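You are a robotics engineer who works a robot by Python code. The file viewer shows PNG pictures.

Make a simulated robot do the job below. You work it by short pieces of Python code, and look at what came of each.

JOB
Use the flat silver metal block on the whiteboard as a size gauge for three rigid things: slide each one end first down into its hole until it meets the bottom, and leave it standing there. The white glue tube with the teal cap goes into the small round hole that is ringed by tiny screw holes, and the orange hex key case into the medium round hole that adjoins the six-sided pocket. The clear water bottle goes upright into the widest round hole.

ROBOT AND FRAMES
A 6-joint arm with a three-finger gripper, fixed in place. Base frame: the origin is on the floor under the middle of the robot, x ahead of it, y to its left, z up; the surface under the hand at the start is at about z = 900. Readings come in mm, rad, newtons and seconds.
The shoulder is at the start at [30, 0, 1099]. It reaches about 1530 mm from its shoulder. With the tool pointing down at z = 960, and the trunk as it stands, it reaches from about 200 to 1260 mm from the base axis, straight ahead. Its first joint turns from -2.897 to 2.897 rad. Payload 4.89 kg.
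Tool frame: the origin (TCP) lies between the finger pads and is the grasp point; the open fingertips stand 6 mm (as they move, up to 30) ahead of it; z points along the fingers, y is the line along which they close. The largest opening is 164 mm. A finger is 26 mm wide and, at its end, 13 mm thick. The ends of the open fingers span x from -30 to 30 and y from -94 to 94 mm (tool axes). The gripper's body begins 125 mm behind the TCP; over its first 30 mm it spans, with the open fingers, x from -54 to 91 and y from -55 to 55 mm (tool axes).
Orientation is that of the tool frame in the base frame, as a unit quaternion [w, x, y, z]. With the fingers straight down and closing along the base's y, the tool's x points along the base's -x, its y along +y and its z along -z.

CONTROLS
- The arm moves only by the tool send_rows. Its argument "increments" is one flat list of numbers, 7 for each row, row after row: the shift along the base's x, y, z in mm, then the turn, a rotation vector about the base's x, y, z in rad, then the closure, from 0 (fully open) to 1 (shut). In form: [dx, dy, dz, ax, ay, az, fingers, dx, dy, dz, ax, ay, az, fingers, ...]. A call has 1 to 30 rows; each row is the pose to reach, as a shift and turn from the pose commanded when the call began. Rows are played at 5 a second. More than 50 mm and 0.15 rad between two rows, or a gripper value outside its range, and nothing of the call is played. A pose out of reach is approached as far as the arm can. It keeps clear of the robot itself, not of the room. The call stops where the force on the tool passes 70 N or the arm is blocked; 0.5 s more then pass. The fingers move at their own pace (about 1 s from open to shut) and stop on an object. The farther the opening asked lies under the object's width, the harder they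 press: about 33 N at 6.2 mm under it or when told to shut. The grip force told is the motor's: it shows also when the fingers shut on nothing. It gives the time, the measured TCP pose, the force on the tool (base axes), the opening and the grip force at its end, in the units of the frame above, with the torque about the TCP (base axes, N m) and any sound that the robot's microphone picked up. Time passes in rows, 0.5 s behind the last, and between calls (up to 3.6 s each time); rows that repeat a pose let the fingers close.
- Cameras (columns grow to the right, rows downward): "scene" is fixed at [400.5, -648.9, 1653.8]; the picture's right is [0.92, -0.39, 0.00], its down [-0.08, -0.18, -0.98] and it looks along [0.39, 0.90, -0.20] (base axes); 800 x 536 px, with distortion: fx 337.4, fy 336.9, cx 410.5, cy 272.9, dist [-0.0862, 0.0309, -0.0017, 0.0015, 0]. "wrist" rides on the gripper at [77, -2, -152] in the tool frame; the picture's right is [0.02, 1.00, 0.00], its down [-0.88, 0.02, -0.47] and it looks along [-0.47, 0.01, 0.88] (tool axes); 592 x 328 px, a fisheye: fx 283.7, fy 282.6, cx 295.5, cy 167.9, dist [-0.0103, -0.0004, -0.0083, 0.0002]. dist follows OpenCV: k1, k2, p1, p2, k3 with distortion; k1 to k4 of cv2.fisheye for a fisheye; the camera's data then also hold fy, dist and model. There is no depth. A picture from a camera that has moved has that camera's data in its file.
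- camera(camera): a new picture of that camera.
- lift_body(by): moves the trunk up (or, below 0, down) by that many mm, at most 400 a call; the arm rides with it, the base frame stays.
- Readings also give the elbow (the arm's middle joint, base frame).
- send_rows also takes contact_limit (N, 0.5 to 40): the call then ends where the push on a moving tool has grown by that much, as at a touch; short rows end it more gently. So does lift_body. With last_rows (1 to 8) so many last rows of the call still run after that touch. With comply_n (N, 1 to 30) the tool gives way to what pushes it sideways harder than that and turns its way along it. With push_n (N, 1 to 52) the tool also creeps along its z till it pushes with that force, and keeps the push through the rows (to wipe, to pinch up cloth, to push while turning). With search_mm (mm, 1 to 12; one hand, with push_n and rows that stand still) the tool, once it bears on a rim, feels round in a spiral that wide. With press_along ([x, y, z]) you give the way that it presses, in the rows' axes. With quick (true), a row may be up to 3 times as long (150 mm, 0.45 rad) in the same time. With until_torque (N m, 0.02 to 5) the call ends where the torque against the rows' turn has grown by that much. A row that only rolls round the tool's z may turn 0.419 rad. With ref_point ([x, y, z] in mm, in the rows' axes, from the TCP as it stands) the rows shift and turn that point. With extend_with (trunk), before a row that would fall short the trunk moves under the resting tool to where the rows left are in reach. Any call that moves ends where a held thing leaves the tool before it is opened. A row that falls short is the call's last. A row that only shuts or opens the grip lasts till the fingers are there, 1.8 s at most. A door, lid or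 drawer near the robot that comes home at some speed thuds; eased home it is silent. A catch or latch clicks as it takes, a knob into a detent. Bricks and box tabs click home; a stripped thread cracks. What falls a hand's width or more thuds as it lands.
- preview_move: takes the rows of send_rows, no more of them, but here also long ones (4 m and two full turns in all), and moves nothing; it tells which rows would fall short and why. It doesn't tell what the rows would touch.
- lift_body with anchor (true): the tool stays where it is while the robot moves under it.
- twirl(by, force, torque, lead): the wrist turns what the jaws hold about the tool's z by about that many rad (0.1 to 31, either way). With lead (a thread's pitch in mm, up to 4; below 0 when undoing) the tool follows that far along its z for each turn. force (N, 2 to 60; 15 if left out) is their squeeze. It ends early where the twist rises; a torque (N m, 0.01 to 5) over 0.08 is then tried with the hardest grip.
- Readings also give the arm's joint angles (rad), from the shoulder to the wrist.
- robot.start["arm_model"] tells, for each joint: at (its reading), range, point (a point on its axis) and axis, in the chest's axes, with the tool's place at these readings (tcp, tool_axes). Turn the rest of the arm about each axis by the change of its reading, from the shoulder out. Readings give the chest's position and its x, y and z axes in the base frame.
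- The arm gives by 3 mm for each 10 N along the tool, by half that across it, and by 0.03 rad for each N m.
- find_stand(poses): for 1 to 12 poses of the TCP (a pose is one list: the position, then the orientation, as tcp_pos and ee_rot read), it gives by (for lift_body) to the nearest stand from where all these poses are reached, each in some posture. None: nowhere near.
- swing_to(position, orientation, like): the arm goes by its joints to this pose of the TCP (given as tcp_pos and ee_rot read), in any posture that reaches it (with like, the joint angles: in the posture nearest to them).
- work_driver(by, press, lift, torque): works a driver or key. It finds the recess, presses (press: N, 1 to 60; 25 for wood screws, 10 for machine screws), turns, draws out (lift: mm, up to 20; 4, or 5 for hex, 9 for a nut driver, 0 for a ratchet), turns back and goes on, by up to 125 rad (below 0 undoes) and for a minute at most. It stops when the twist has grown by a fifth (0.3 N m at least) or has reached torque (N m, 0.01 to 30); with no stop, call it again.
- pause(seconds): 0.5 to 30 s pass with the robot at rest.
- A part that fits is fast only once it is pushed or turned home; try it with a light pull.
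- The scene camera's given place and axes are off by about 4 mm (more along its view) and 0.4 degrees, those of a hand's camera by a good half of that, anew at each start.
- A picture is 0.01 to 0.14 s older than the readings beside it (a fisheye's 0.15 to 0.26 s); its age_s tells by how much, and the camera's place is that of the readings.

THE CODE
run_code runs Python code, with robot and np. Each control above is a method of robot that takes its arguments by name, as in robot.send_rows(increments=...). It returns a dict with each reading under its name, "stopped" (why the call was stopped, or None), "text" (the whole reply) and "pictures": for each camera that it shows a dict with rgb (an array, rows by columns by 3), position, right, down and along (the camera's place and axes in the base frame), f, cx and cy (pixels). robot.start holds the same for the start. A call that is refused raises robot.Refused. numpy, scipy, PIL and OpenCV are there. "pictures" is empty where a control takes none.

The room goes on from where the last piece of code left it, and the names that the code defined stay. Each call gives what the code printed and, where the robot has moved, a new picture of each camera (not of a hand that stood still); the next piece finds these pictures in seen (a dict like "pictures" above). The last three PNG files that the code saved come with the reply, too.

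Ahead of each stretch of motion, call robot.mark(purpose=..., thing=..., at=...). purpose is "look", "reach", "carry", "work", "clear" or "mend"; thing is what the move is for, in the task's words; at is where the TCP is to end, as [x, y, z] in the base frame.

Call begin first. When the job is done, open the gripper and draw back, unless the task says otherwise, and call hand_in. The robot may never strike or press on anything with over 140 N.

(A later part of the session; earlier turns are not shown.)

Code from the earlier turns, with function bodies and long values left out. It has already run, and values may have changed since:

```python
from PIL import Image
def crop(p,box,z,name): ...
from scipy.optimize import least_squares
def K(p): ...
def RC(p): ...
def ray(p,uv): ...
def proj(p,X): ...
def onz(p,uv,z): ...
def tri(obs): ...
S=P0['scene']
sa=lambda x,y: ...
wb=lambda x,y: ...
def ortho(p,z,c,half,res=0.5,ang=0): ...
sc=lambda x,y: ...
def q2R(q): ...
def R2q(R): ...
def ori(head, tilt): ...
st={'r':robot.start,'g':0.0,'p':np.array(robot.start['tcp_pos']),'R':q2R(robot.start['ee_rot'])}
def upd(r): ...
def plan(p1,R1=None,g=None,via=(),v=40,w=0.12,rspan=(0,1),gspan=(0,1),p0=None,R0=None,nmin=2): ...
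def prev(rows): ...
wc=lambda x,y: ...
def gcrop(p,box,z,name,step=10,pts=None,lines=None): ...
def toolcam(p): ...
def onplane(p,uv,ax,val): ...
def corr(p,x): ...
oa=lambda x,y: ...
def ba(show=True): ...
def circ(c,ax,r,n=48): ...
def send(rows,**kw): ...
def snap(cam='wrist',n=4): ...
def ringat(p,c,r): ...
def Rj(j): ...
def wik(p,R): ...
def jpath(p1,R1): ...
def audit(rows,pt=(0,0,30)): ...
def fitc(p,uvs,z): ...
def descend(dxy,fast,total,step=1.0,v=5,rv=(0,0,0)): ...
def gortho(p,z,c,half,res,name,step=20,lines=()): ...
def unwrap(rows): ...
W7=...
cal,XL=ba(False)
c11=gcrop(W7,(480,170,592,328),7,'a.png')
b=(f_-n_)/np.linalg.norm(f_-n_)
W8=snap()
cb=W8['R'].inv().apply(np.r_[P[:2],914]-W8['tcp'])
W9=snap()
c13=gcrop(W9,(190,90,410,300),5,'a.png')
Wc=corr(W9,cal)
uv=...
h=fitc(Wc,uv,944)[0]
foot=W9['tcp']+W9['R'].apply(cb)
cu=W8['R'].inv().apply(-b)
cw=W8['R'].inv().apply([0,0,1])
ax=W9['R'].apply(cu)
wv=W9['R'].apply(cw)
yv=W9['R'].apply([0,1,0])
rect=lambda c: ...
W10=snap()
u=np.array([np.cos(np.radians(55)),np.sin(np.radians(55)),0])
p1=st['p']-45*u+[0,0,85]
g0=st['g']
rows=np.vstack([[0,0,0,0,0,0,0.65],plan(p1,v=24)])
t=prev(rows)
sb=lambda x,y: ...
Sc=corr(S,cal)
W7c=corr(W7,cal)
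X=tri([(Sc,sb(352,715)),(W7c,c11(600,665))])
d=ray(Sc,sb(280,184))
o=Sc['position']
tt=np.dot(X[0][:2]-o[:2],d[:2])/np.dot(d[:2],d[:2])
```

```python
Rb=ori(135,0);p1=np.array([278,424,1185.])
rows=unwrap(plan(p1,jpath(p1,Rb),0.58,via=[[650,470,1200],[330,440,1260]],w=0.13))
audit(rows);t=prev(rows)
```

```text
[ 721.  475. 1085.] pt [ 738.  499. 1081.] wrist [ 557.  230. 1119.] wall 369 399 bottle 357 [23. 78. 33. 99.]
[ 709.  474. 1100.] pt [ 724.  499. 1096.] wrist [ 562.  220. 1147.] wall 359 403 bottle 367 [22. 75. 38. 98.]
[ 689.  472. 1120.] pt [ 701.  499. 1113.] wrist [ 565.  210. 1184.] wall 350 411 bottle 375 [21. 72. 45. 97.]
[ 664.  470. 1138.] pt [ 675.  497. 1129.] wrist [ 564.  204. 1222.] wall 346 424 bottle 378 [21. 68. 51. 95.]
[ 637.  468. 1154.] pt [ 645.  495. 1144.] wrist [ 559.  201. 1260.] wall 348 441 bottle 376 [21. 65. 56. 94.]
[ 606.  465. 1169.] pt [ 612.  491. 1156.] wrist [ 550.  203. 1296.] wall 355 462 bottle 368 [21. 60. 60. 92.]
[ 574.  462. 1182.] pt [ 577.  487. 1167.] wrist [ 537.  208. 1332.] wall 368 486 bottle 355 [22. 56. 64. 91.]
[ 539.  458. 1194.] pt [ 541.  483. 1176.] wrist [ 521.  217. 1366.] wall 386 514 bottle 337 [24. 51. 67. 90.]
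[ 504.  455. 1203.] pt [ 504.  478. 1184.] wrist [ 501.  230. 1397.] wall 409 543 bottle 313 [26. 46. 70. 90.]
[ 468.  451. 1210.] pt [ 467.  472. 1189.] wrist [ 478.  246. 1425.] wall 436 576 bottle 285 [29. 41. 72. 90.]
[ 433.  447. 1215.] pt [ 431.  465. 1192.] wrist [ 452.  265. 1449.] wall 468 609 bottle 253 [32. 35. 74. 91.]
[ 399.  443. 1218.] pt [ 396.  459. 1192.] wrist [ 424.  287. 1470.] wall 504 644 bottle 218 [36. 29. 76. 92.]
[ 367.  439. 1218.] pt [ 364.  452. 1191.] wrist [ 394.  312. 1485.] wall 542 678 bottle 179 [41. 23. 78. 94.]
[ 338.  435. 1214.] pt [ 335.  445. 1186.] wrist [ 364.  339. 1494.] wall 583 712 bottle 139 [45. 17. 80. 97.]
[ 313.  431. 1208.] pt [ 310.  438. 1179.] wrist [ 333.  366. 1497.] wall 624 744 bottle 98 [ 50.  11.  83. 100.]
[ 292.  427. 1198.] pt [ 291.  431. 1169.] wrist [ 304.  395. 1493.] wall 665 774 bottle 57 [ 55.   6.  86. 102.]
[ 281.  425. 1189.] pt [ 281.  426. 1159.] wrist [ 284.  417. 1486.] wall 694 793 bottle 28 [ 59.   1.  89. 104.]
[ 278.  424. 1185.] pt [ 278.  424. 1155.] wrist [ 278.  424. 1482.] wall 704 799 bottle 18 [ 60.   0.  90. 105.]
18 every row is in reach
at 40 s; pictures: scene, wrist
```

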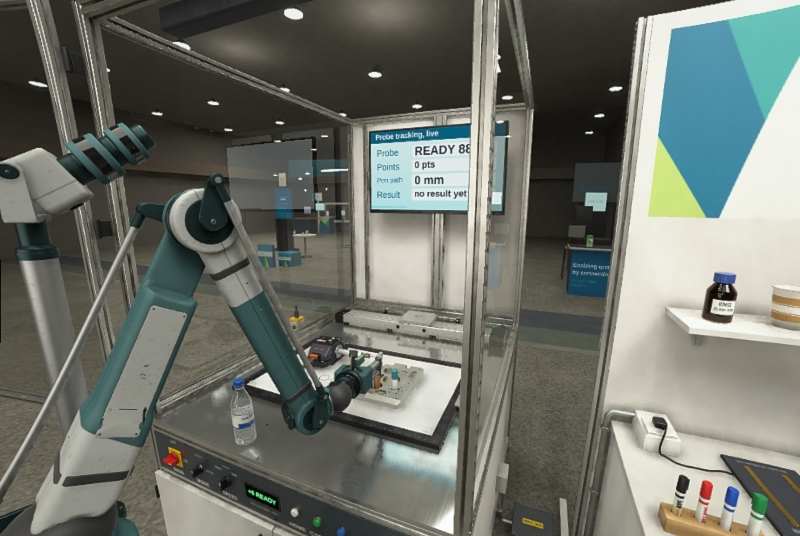

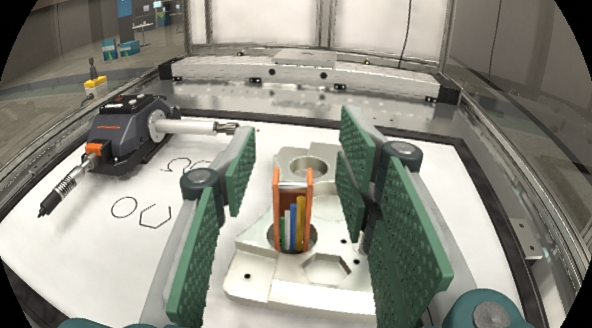

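```python
robot.mark(purpose="reach",thing="clear water bottle",at=[278,424,1123])
r=send(rows)
W12=snap();S12=snap('scene');c16=gcrop(W12,(200,40,400,240),6,'a.png');c17=gcrop(S12,(195,320,285,455),8,'b.png')
```

```text
time: 44.5
tcp_pos: [278.1, 424.0, 1186.1]
ee_rot: [0.001, 0.388, 0.922, -0.002]
wrist_force: [-0.2, 0.2, -0.1]
ft_torque: [0.02, 0.02, 0.02]
finger_gap: 67.8
finger_force: 0.0
joint angles: [-1.04, -0.201, 0.0, 1.937, -0.002, 1.576, 1.836]
elbow: [-29.4, -98.7, 1678.8]
joints allow a turn about the tool's z of: [1.047, -4.712]
trunk travel left (down, up): [-146.0, 244.0]
chest position: [0.0, 0.6, 1098.4]
chest axes: [[1.0, 0.0, 0.0], [0.0, 1.0, 0.0], [0.0, 0.0, 1.0]]
meas-cmd [0.1 0.  1.1] [-0.26 -0.02 -0.65] stopped None
at 45 s; pictures: scene, wrist, a.png, b.png
```

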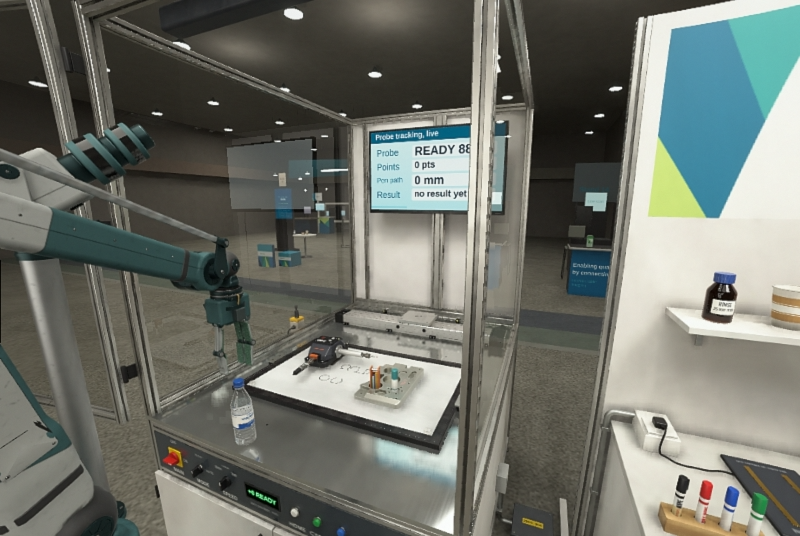

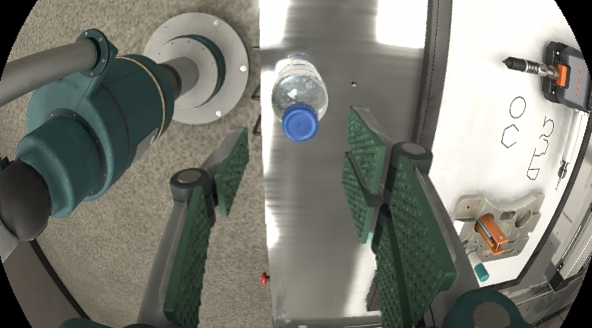

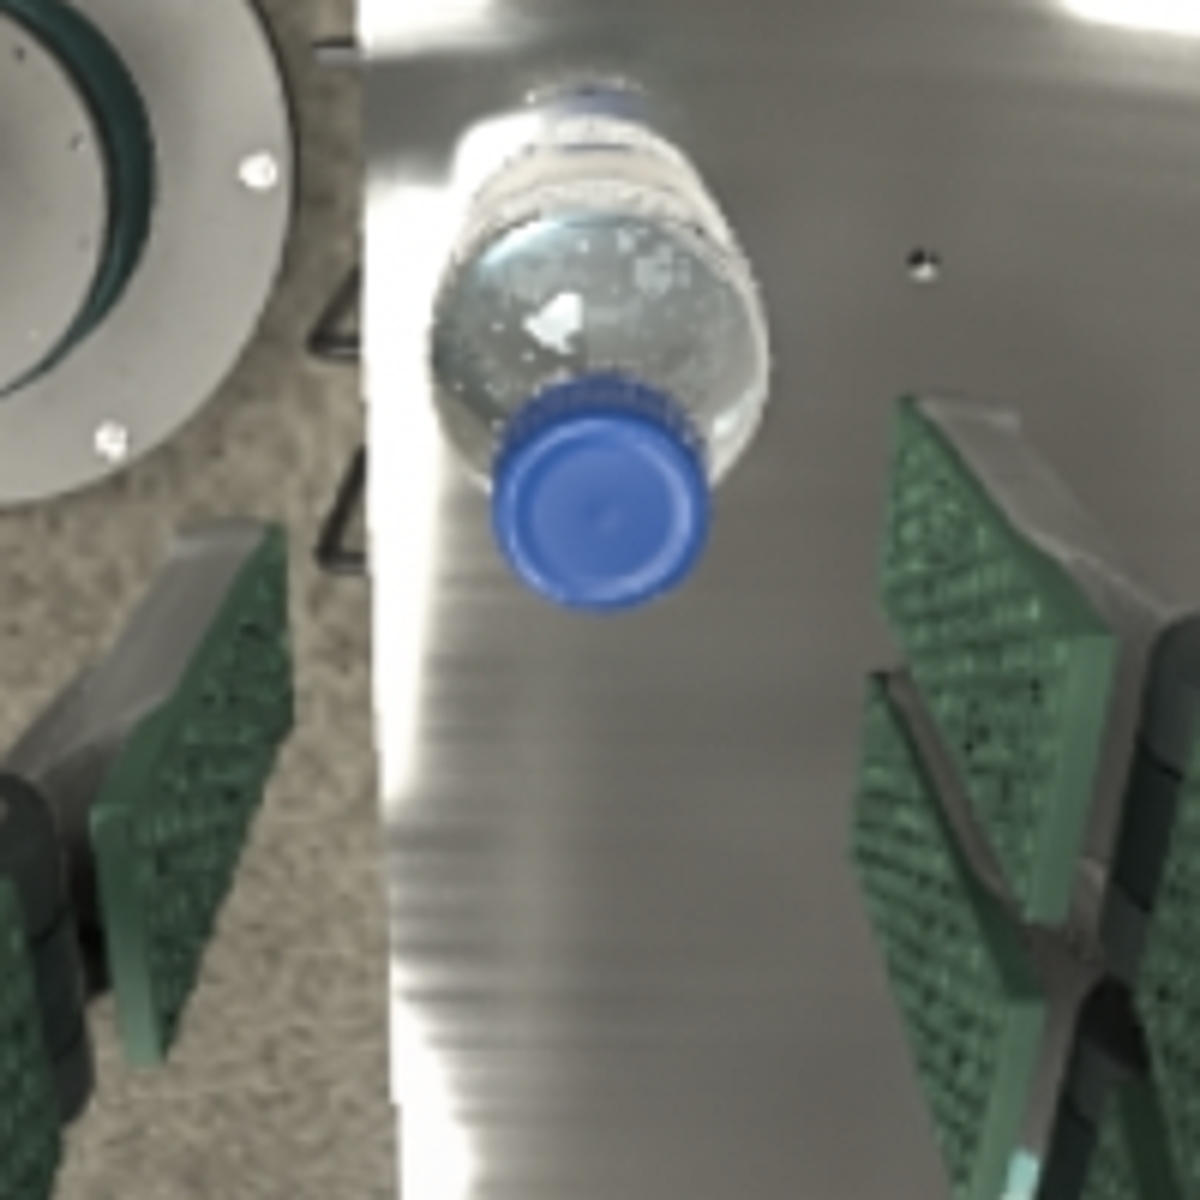

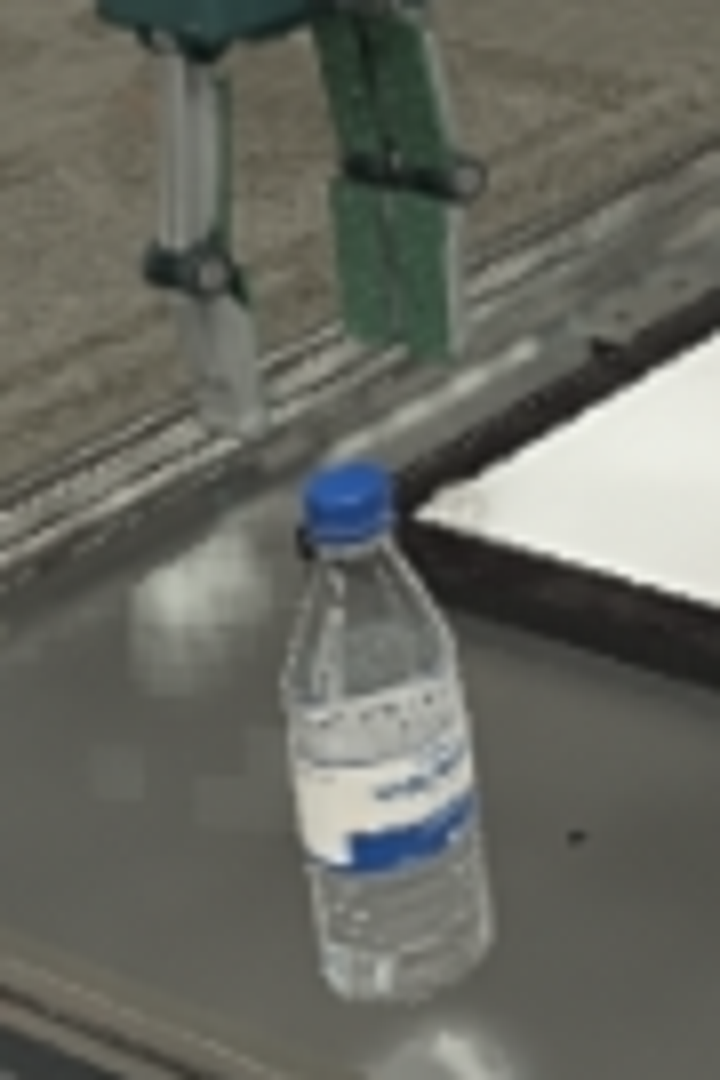

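```python
Wc=corr(W12,cal)
X=tri([(Wc,c16(602,512)),(Sc,c17(346,482))]);print(X,W12['tcp'],W12['est'])
print('dot',tri([(Wc,c16(923,263)),(Sc,c17(577,836))]))
for z in (1112,1116,1120,1124):
    P=onz(Wc,c16(602,512),z);print(z,P,W12['R'].inv().apply(P-W12['tcp']),np.linalg.norm(np.diff(onz(Wc,[c16(493,505),c16(711,508)],z-2),axis=0)))
tp=[W12['tcp']+W12['R'].apply(q) for q in [(30,34,26),(-30,34,26),(13,-34,26),(-13,-34,26),(-13,-47,26),(13,-47,26)]]
cap=onz(Wc,c16(602,512),1118)
C=[circ(cap,[0,0,1],15),circ(cap-[0,0,18],[0,0,1],15),circ(np.r_[cap[:2],900],[0,0,1],32),circ(np.r_[cap[:2],1040],[0,0,1],32)]
gcrop(S12,(195,320,285,455),8,'b.png',pts=proj(Sc,tp),lines=[proj(Sc,c) for c in C])
gcrop(W12,(250,40,350,160),8,'a.png',lines=[proj(Wc,c) for c in C])
```

```text
(array([ 279.48,  426.52, 1119.15]), array([0.61, 0.61])) [ 277.95  424.51 1185.26] [ 278.03  424.   1185.33]
dot (array([344.38, 484.82, 902.85]), array([0.41, 0.41]))
1112 [ 282.01  424.93 1112.  ] [-2.29  3.41 73.26] 30.92741580884621
1116 [ 280.94  425.88 1116.  ] [-0.88  3.3  69.25] 30.385454822655333
1120 [ 279.88  426.82 1120.  ] [ 0.52  3.18 65.25] 29.843493836464464
1124 [ 278.81  427.76 1124.  ] [ 1.93  3.06 61.24] 29.30153285027355
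at 45 s; pictures: b.png, a.png
```

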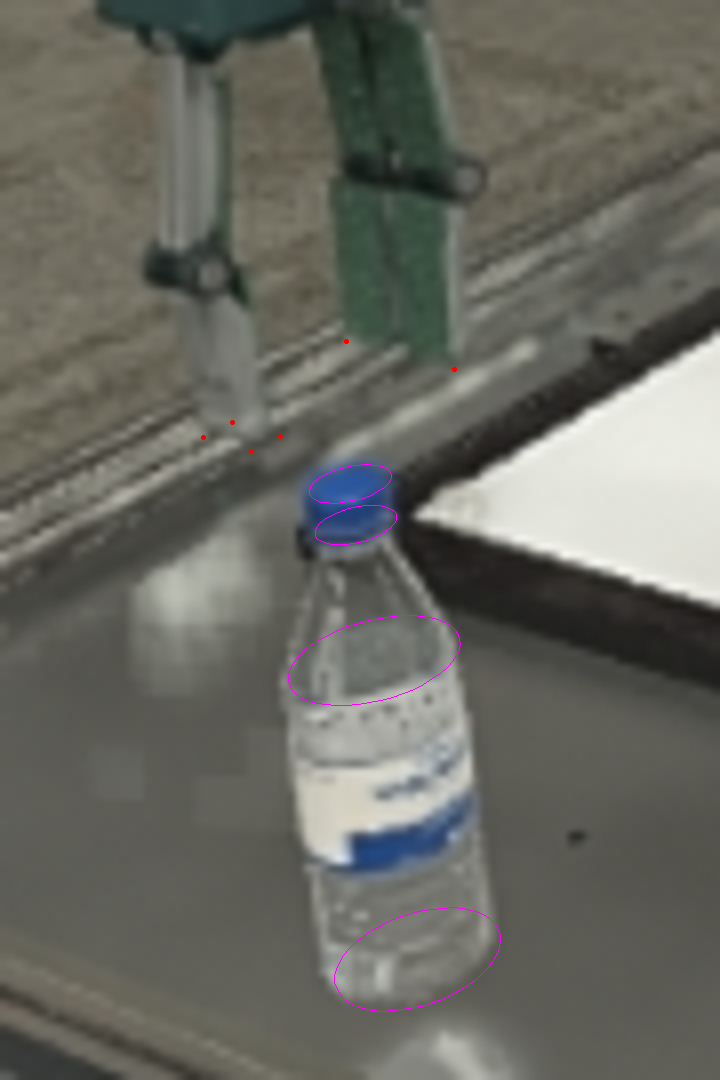

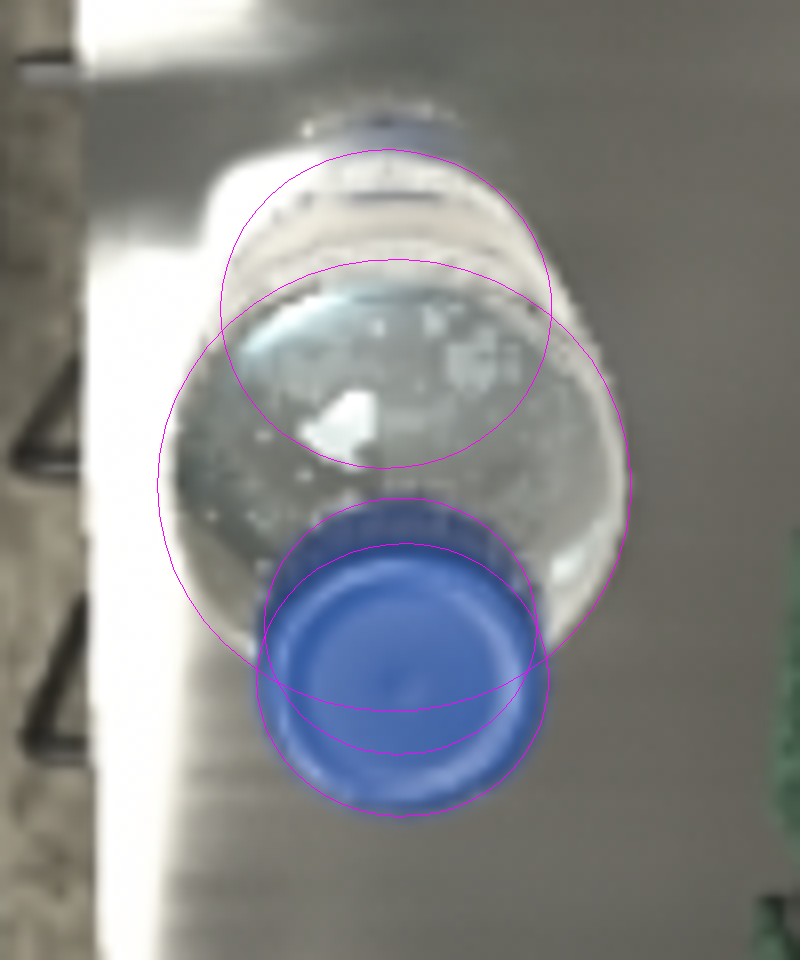

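```python
pb=np.array([280.7,425.8,1121.5])
rows=plan(pb,Rb,0.72,via=[pb+[0,0,30]],v=16)
last=rows[-1].copy();last[6]=0.9;rows=np.vstack([rows,last])
robot.mark(purpose="reach",thing="clear water bottle",at=[float(x) for x in pb])
r=send(rows)
W13=snap();S13=snap('scene');c18=gcrop(W13,(220,50,380,230),6,'a.png');gcrop(S13,(195,320,285,455),8,'b.png')
```

```text
time: 46.7
tcp_pos: [280.3, 425.4, 1120.9]
ee_rot: [0.0, 0.385, 0.923, -0.002]
wrist_force: [-0.5, -0.7, -0.2]
ft_torque: [0.0, 0.01, 0.01]
finger_gap: 30.7
finger_force: 32.5
joint angles: [-1.04, -0.14, 0.0, 2.079, 0.0, 1.576, 1.829]
elbow: [-12.3, -72.0, 1686.5]
joints allow a turn about the tool's z of: [1.047, -4.712]
trunk travel left (down, up): [-146.0, 244.0]
chest position: [0.0, 0.6, 1098.4]
chest axes: [[1.0, 0.0, 0.0], [0.0, 1.0, 0.0], [0.0, 0.0, 1.0]]
meas-cmd [-0.4 -0.4 -0.6] [-0.21  0.09 -0.28] stopped None
at 47 s; pictures: scene, wrist, a.png, b.png
```

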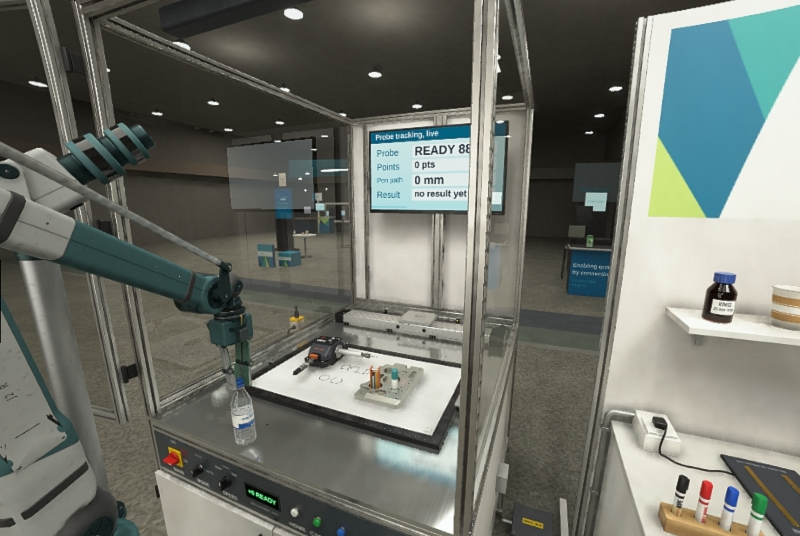

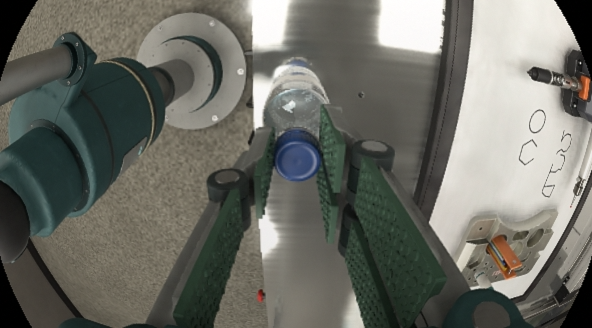

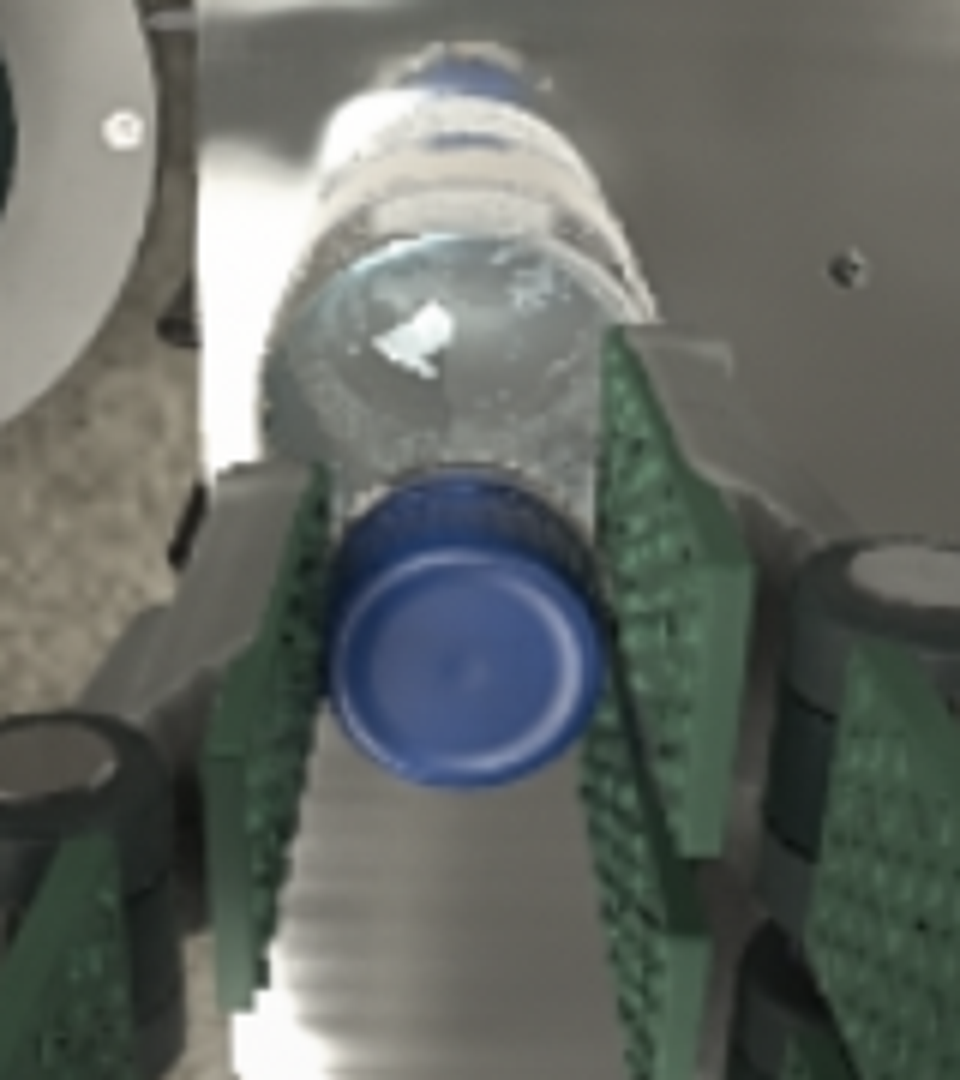

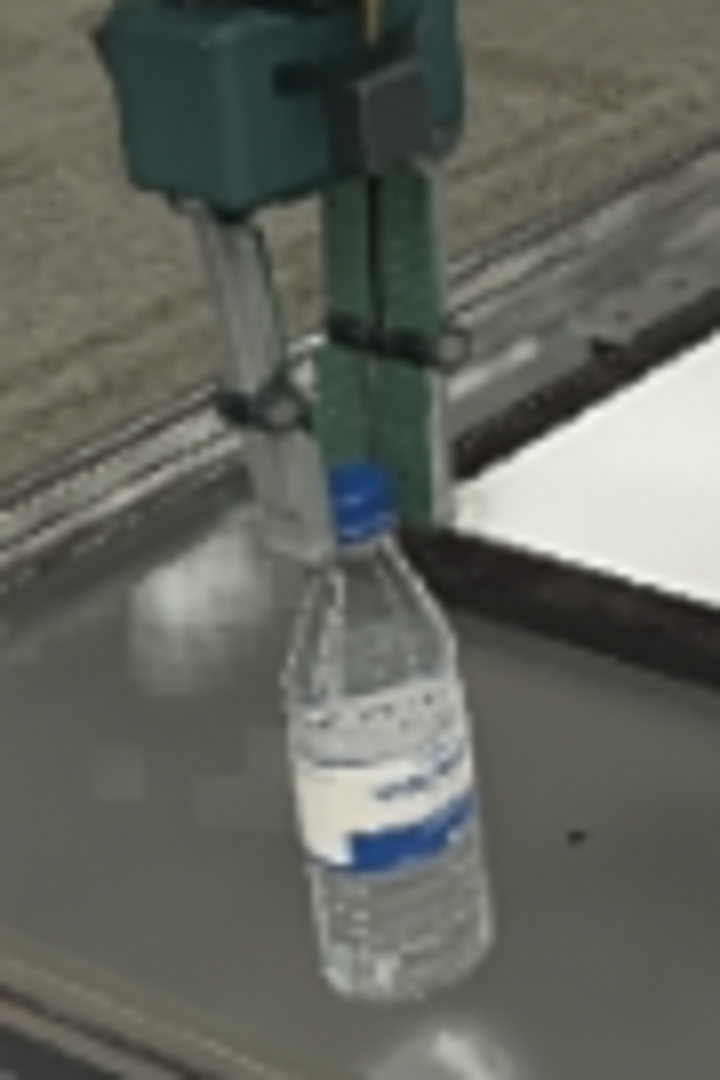

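```python
hb=np.array([836.5,548.1]);p1=np.r_[hb,1184]
rows=plan(p1,Rb,via=[st['p']+[0,0,150],[430,480,1330],np.r_[hb+[0,25],1380],np.r_[hb,1330]],v=33)
ok=True
for row in rows:
    p=st['p']+row[:3];dc=np.hypot(*(p[:2]-[760,527]))-55;dt=np.hypot(*(p[:2]-[821,467]))-45;zb=p[2]-221
    cl=min(max(dc,zb-1025),max(dt,zb-1031));ok&=cl>20;print(p.round(),int(cl),end='; ')
t=prev(rows)
if ok and 'every row' in t['text']:
    robot.mark(purpose="carry",thing="clear water bottle, into the widest round hole",at=[836.5,548.1,1143])
    r=send(rows)
    W14=snap();S14=snap('scene');c19=gcrop(W14,(220,30,380,210),6,'a.png');c20=gcrop(S14,(350,300,440,415),9,'b.png')
```

```text
[ 281.  426. 1129.] 434; [ 284.  427. 1153.] 431; [ 294.  430. 1183.] 421; [ 310.  435. 1209.] 404; [ 332.  442. 1231.] 381; [ 357.  449. 1249.] 355; [ 383.  457. 1265.] 328; [ 411.  464. 1278.] 299; [ 440.  472. 1289.] 269; [ 469.  479. 1298.] 239; [ 499.  487. 1306.] 209; [ 529.  494. 1313.] 178; [ 559.  501. 1319.] 147; [ 590.  508. 1324.] 116; [ 621.  515. 1327.] 84; [ 651.  522. 1329.] 83; [ 683.  528. 1330.] 83; [ 714.  534. 1328.] 81; [ 744.  540. 1324.] 71; [ 775.  544. 1316.] 63; [ 802.  548. 1301.] 48; [ 823.  550. 1277.] 31; [ 833.  549. 1247.] 21; [ 836.  548. 1216.] 24; [ 836.  548. 1192.] 24; [ 836.  548. 1184.] 24; 26 every row is in reach
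time: 52.4
tcp_pos: [838.1, 548.9, 1183.8]
ee_rot: [-0.001, 0.384, 0.923, 0.0]
wrist_force: [-1.1, -0.6, -3.7]
ft_torque: [0.04, -0.03, -0.03]
finger_gap: 30.7
finger_force: 32.0
joint angles: [-0.597, 0.609, 0.0, 1.761, 0.002, 1.571, 1.384]
elbow: [310.1, 192.6, 1585.3]
joints allow a turn about the tool's z of: [1.571, -4.363]
trunk travel left (down, up): [-146.0, 244.0]
chest position: [0.1, 0.7, 1098.4]
chest axes: [[1.0, 0.0, -0.0001], [0.0, 1.0, -0.0001], [0.0001, 0.0001, 1.0]]
meas-cmd [ 1.6  0.8 -0.2] [ 0.04  0.11 -0.18] stopped None
at 53 s; pictures: scene, wrist, a.png, b.png
```

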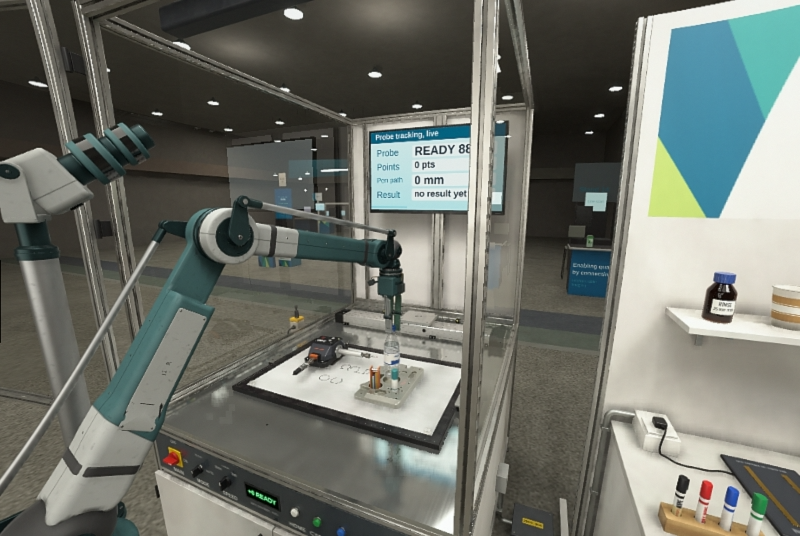

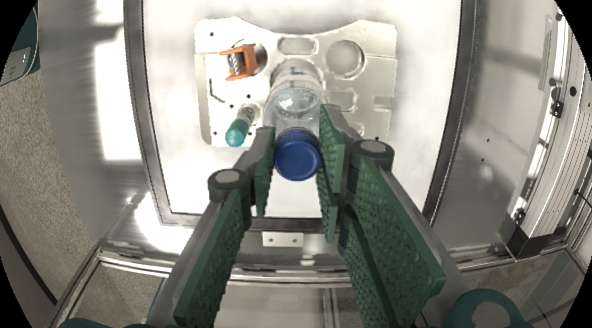

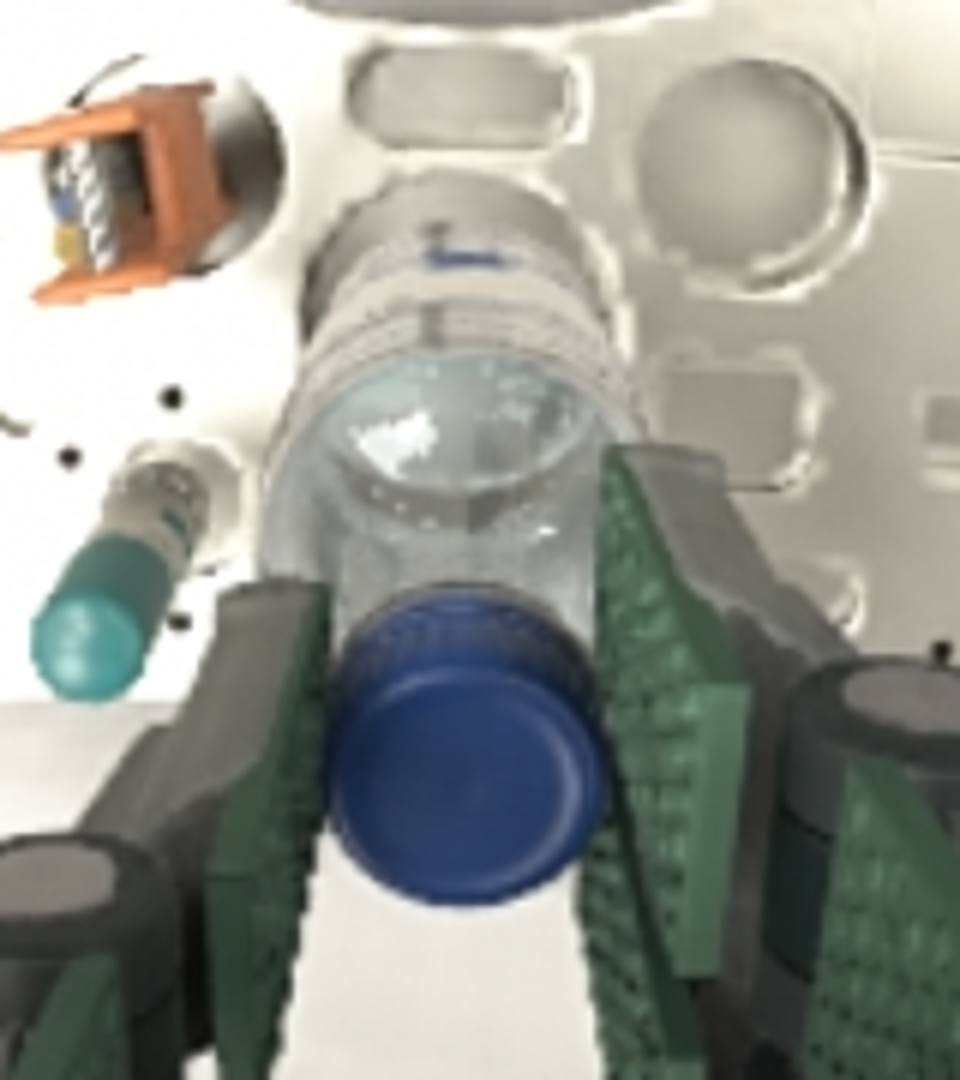

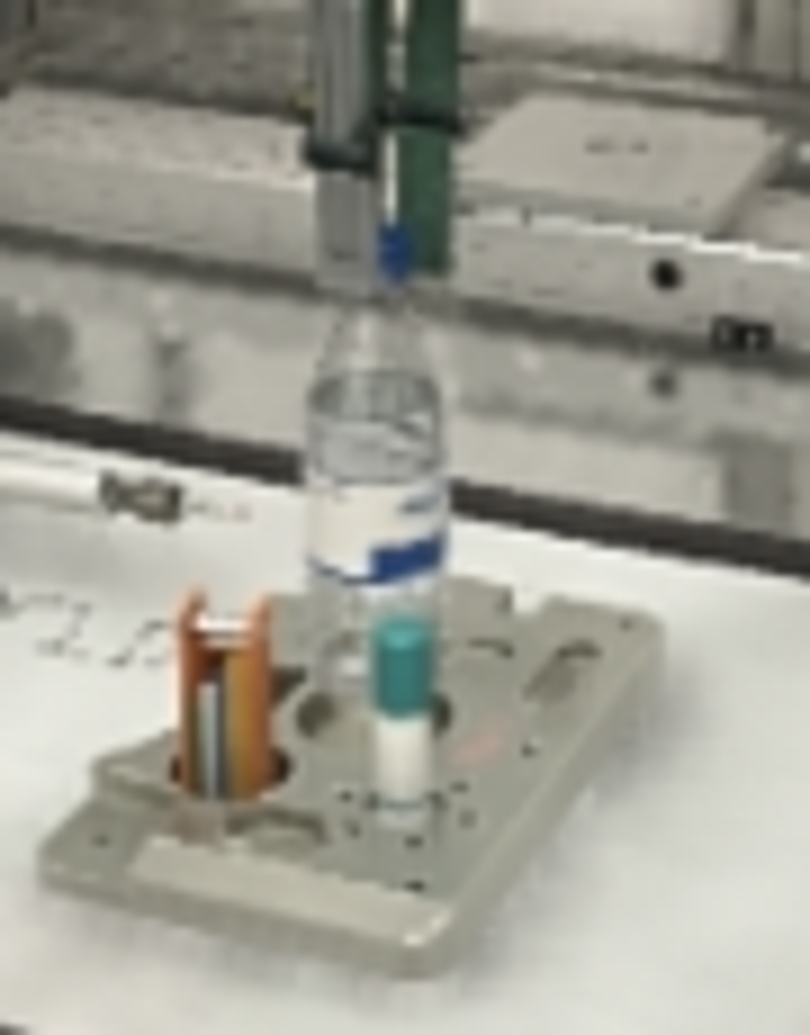

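```python
Wc=corr(W14,cal)
uv=[c19(*q) for q in [(299,330),(303,285),(335,222),(385,182),(450,167),(520,182),(570,222),(607,300)]]
print(fitc(Wc,uv,944));P=onz(Wc,uv,944)[:,:2]
print('fixed r',least_squares(lambda v:np.linalg.norm(P-v,axis=1)-36.8,hb).x)
print('s1,s2',onz(Wc,[c19(171,397),c19(69,456)],944),XL['s1'],XL['s2'])
bb=W13['R'].inv().apply(np.array([280.5,426,900])-W13['tcp']);print(bb,W13['tcp'])
foot=W14['tcp']+W14['R'].apply(bb);print('foot',foot,W14['tcp'],W14['est'])
C=[circ(foot+[0,0,h],[0,0,1],31.5) for h in (0,58,105,140)]+[circ([*hb,944],[0,0,1],36.8)]
gcrop(W14,(250,45,345,135),11,'a.png',lines=[proj(Wc,c) for c in C])
gcrop(W13,(250,45,345,135),11,'b.png',lines=[proj(Wc,c) for c in C[:-1]])
gcrop(S14,(365,330,420,400),14,'c.png',lines=[proj(Sc,c) for c in C])
```

```text
(array([834.99, 551.  ,  35.88]), np.float64(0.4002456496526534))
fixed r [835.96 550.35]
s1,s2 [[801.75 490.1  944.  ]
 [793.87 461.7  944.  ]] [802.75 491.06 941.63] [794.42 461.68 942.42]
[ -2.25   0.91 221.32] [ 278.61  427.78 1121.31]
foot [838.69 548.47 963.34] [ 836.86  549.26 1184.66] [ 836.98  548.34 1183.94]
at 53 s; pictures: a.png, b.png, c.png
```

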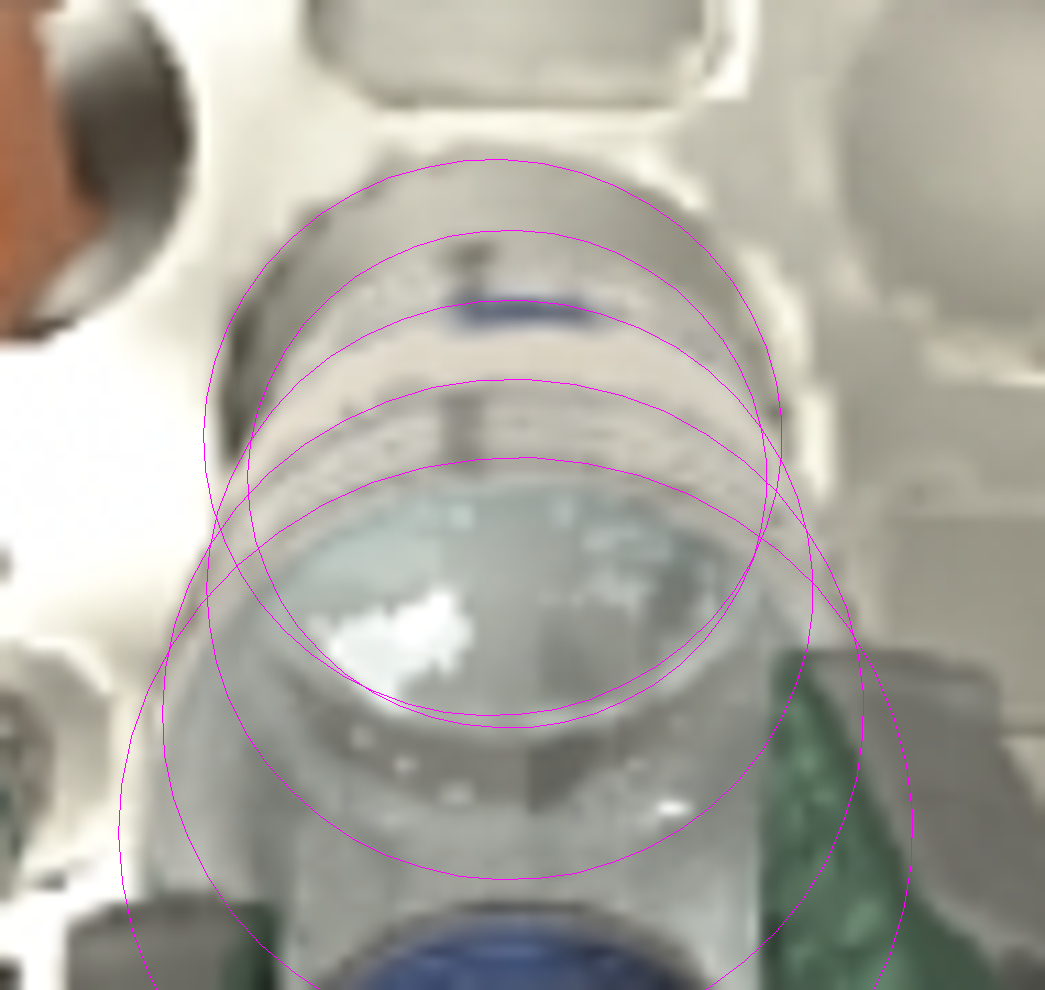

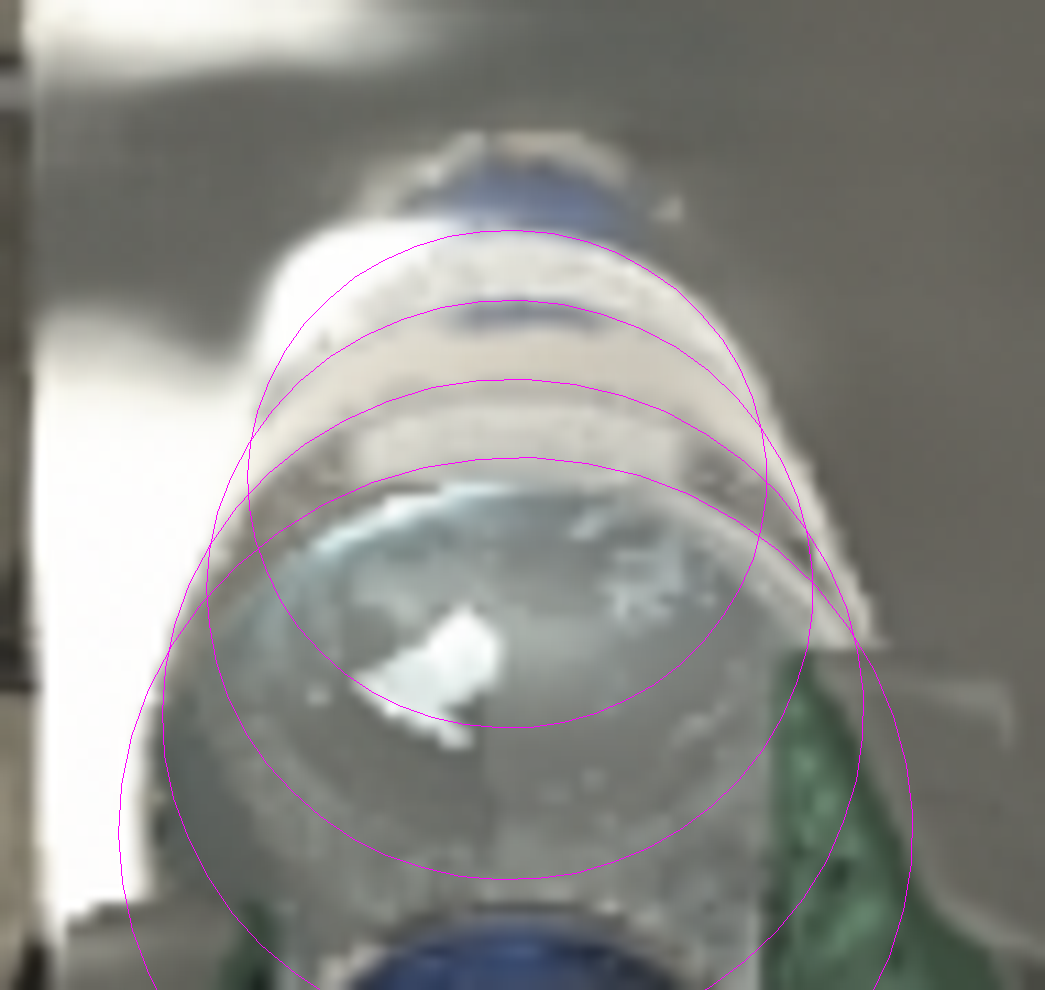

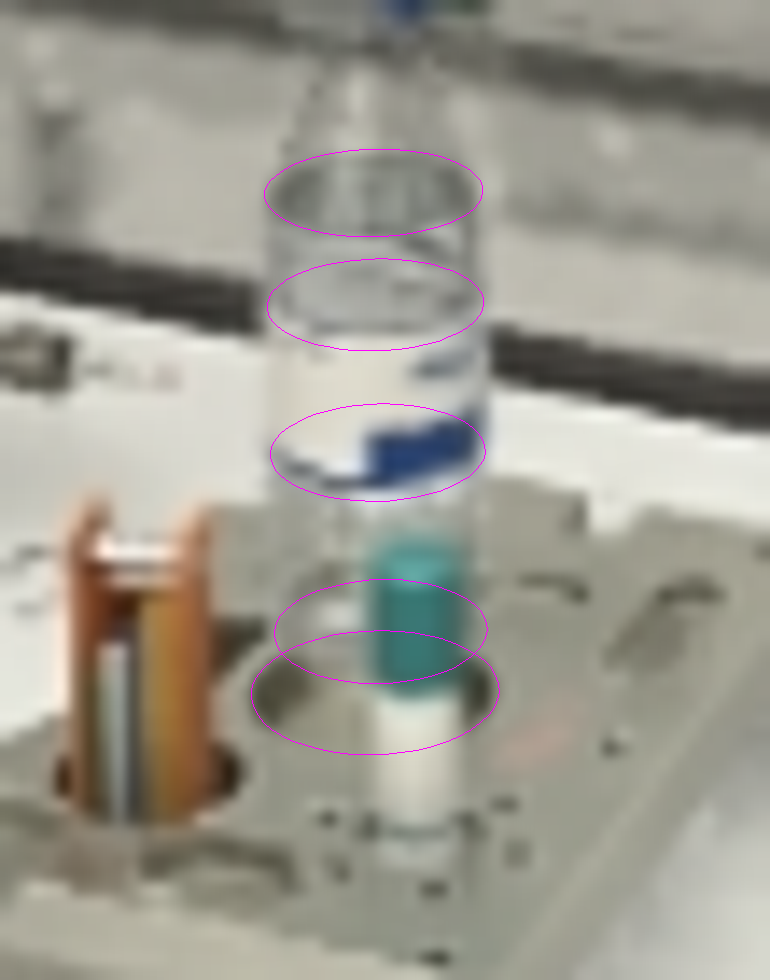

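```python
rows=descend([-2.3,1.2],36,50,1.2)
robot.mark(purpose="carry",thing="clear water bottle, into the widest round hole",at=[834.7,549.5,1142])
r=send(rows,contact_limit=6)
W15=snap();S15=snap('scene');gcrop(W15,(200,30,380,210),6,'a.png');gcrop(S15,(350,300,440,415),9,'b.png')
```

```text
time: 56.9
tcp_pos: [834.0, 548.8, 1142.1]
ee_rot: [-0.001, 0.384, 0.923, 0.0]
wrist_force: [1.2, 0.6, -2.1]
ft_torque: [0.02, 0.0, -0.01]
finger_gap: 30.7
finger_force: 32.5
joint angles: [-0.599, 0.621, 0.0, 1.833, 0.002, 1.571, 1.388]
elbow: [315.3, 192.6, 1579.1]
joints allow a turn about the tool's z of: [1.571, -4.363]
trunk travel left (down, up): [-146.0, 244.0]
chest position: [0.1, 0.7, 1098.4]
chest axes: [[1.0, 0.0, -0.0001], [0.0, 1.0, -0.0001], [0.0001, 0.0001, 1.0]]
stopped in row 19: the force on the tool changed by as much as was asked; the commanded pose now lies on the row's line, as far along as the tool got
meas-cmd [-0.68 -0.74  8.56] [ 0.03  0.06 -0.11] stopped stopped in row 19: the force on the tool changed by as much as was asked; the commanded pose now lies on the row's line, as far along as the tool got
at 57 s; pictures: scene, wrist, a.png, b.png
```

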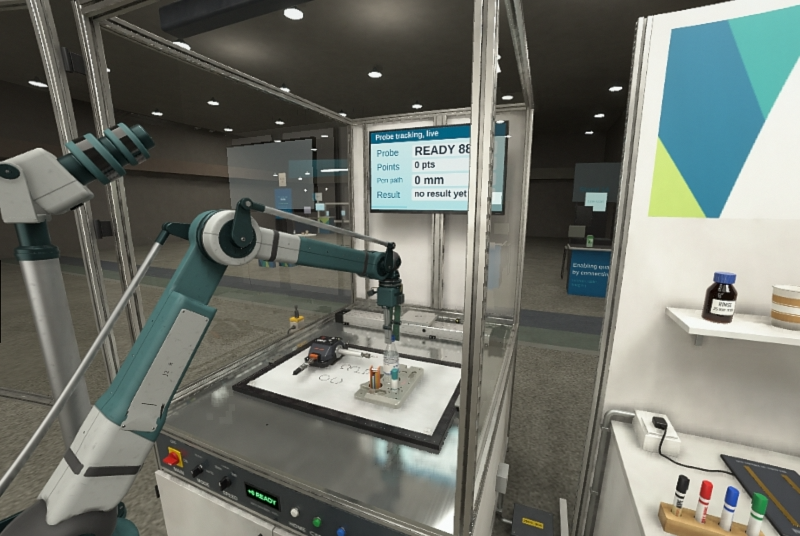

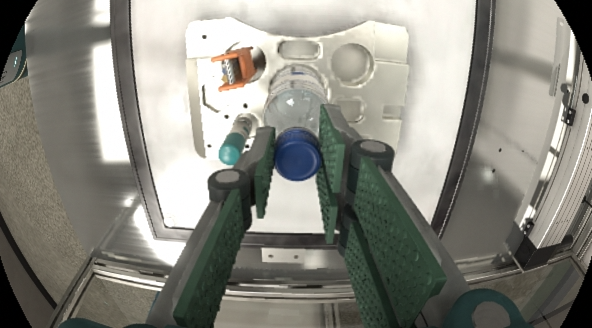

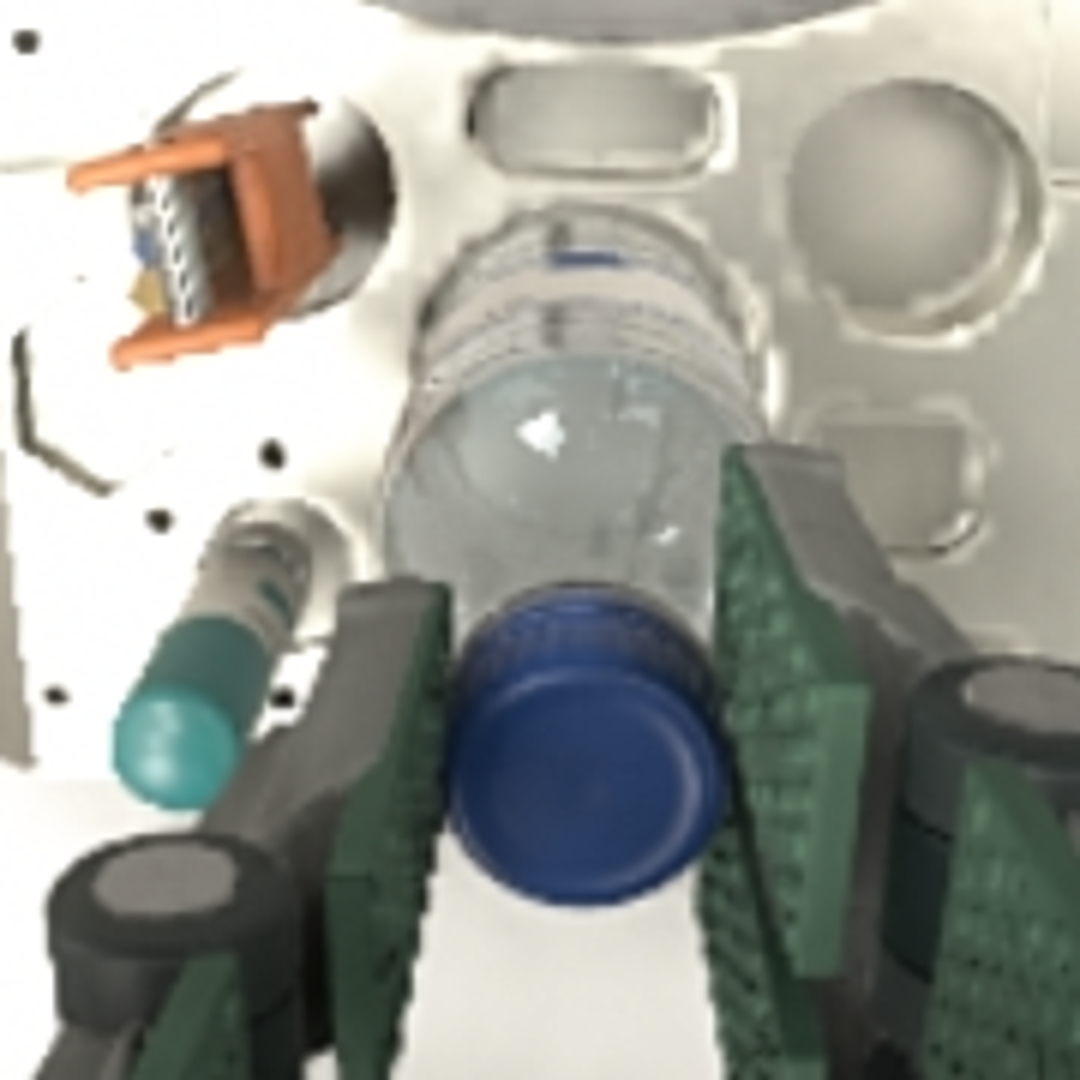

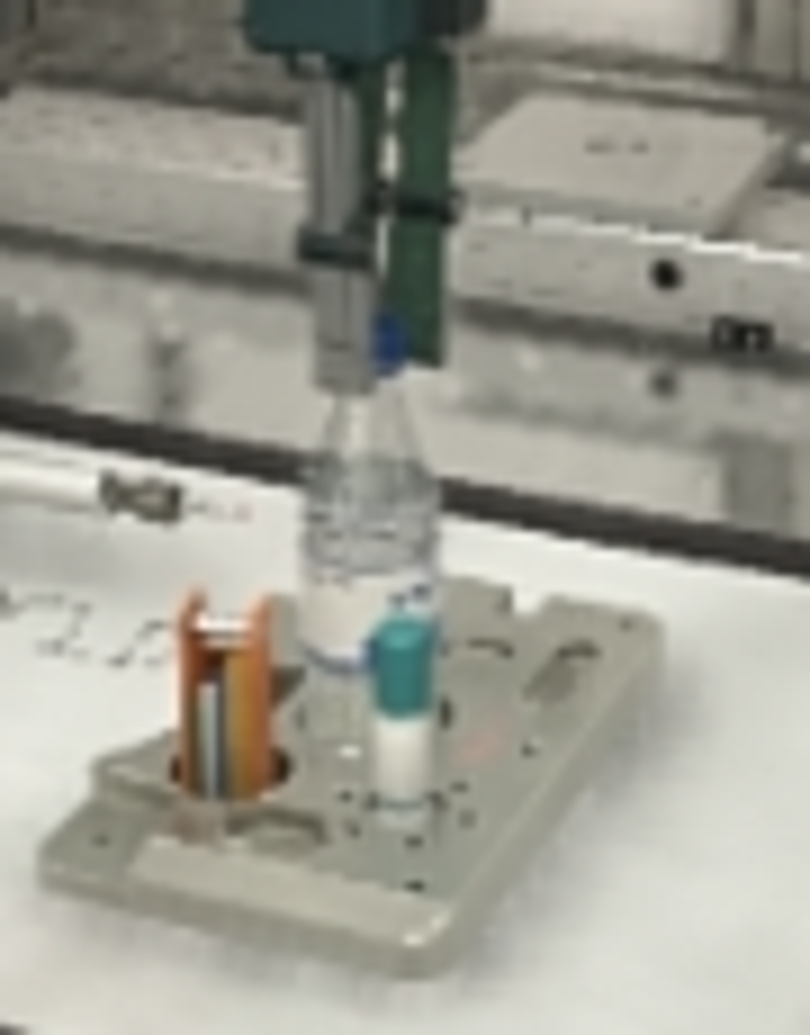

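```python
p1=st['p']+[-90,-70,130]
g0=st['g'];st['g']=0.62
rows=np.vstack([[0,0,0,0,0,0,0.62],plan(p1,g=0.0,via=[st['p']+[0,0,110]],v=30)]);st['g']=g0
rows[:,6]=np.clip(rows[:,6],0,1)
robot.mark(purpose="clear",thing="clear water bottle",at=[float(x) for x in p1])
r=send(rows)
W16=snap();S16=snap('scene');gcrop(W16,(260,10,480,190),5,'a.png');gcrop(S16,(350,315,440,415),10,'b.png')
Image.fromarray(np.hstack([S['rgb'][300:500,200:480],S16['rgb'][300:500,200:480]])).resize((1680,600),Image.BICUBIC).save('c.png')
```

```text
time: 59.7
tcp_pos: [744.8, 480.2, 1270.6]
ee_rot: [0.001, 0.38, 0.925, 0.001]
wrist_force: [0.2, 0.0, 0.7]
ft_torque: [0.0, 0.01, -0.01]
finger_gap: 163.5
finger_force: 0.0
joint angles: [-0.592, 0.377, 0.0, 1.721, -0.002, 1.566, 1.372]
elbow: [211.4, 119.8, 1650.3]
joints allow a turn about the tool's z of: [1.571, -4.363]
trunk travel left (down, up): [-146.0, 244.0]
chest position: [-0.1, 0.6, 1098.4]
chest axes: [[1.0, 0.0, 0.0001], [0.0, 1.0, 0.0], [-0.0001, 0.0, 1.0]]
meas-cmd [ 0.8  1.4 -1.5] [ 0.02 -0.26  0.51] stopped None
at 60 s; pictures: scene, wrist, a.png, b.png, c.png
```

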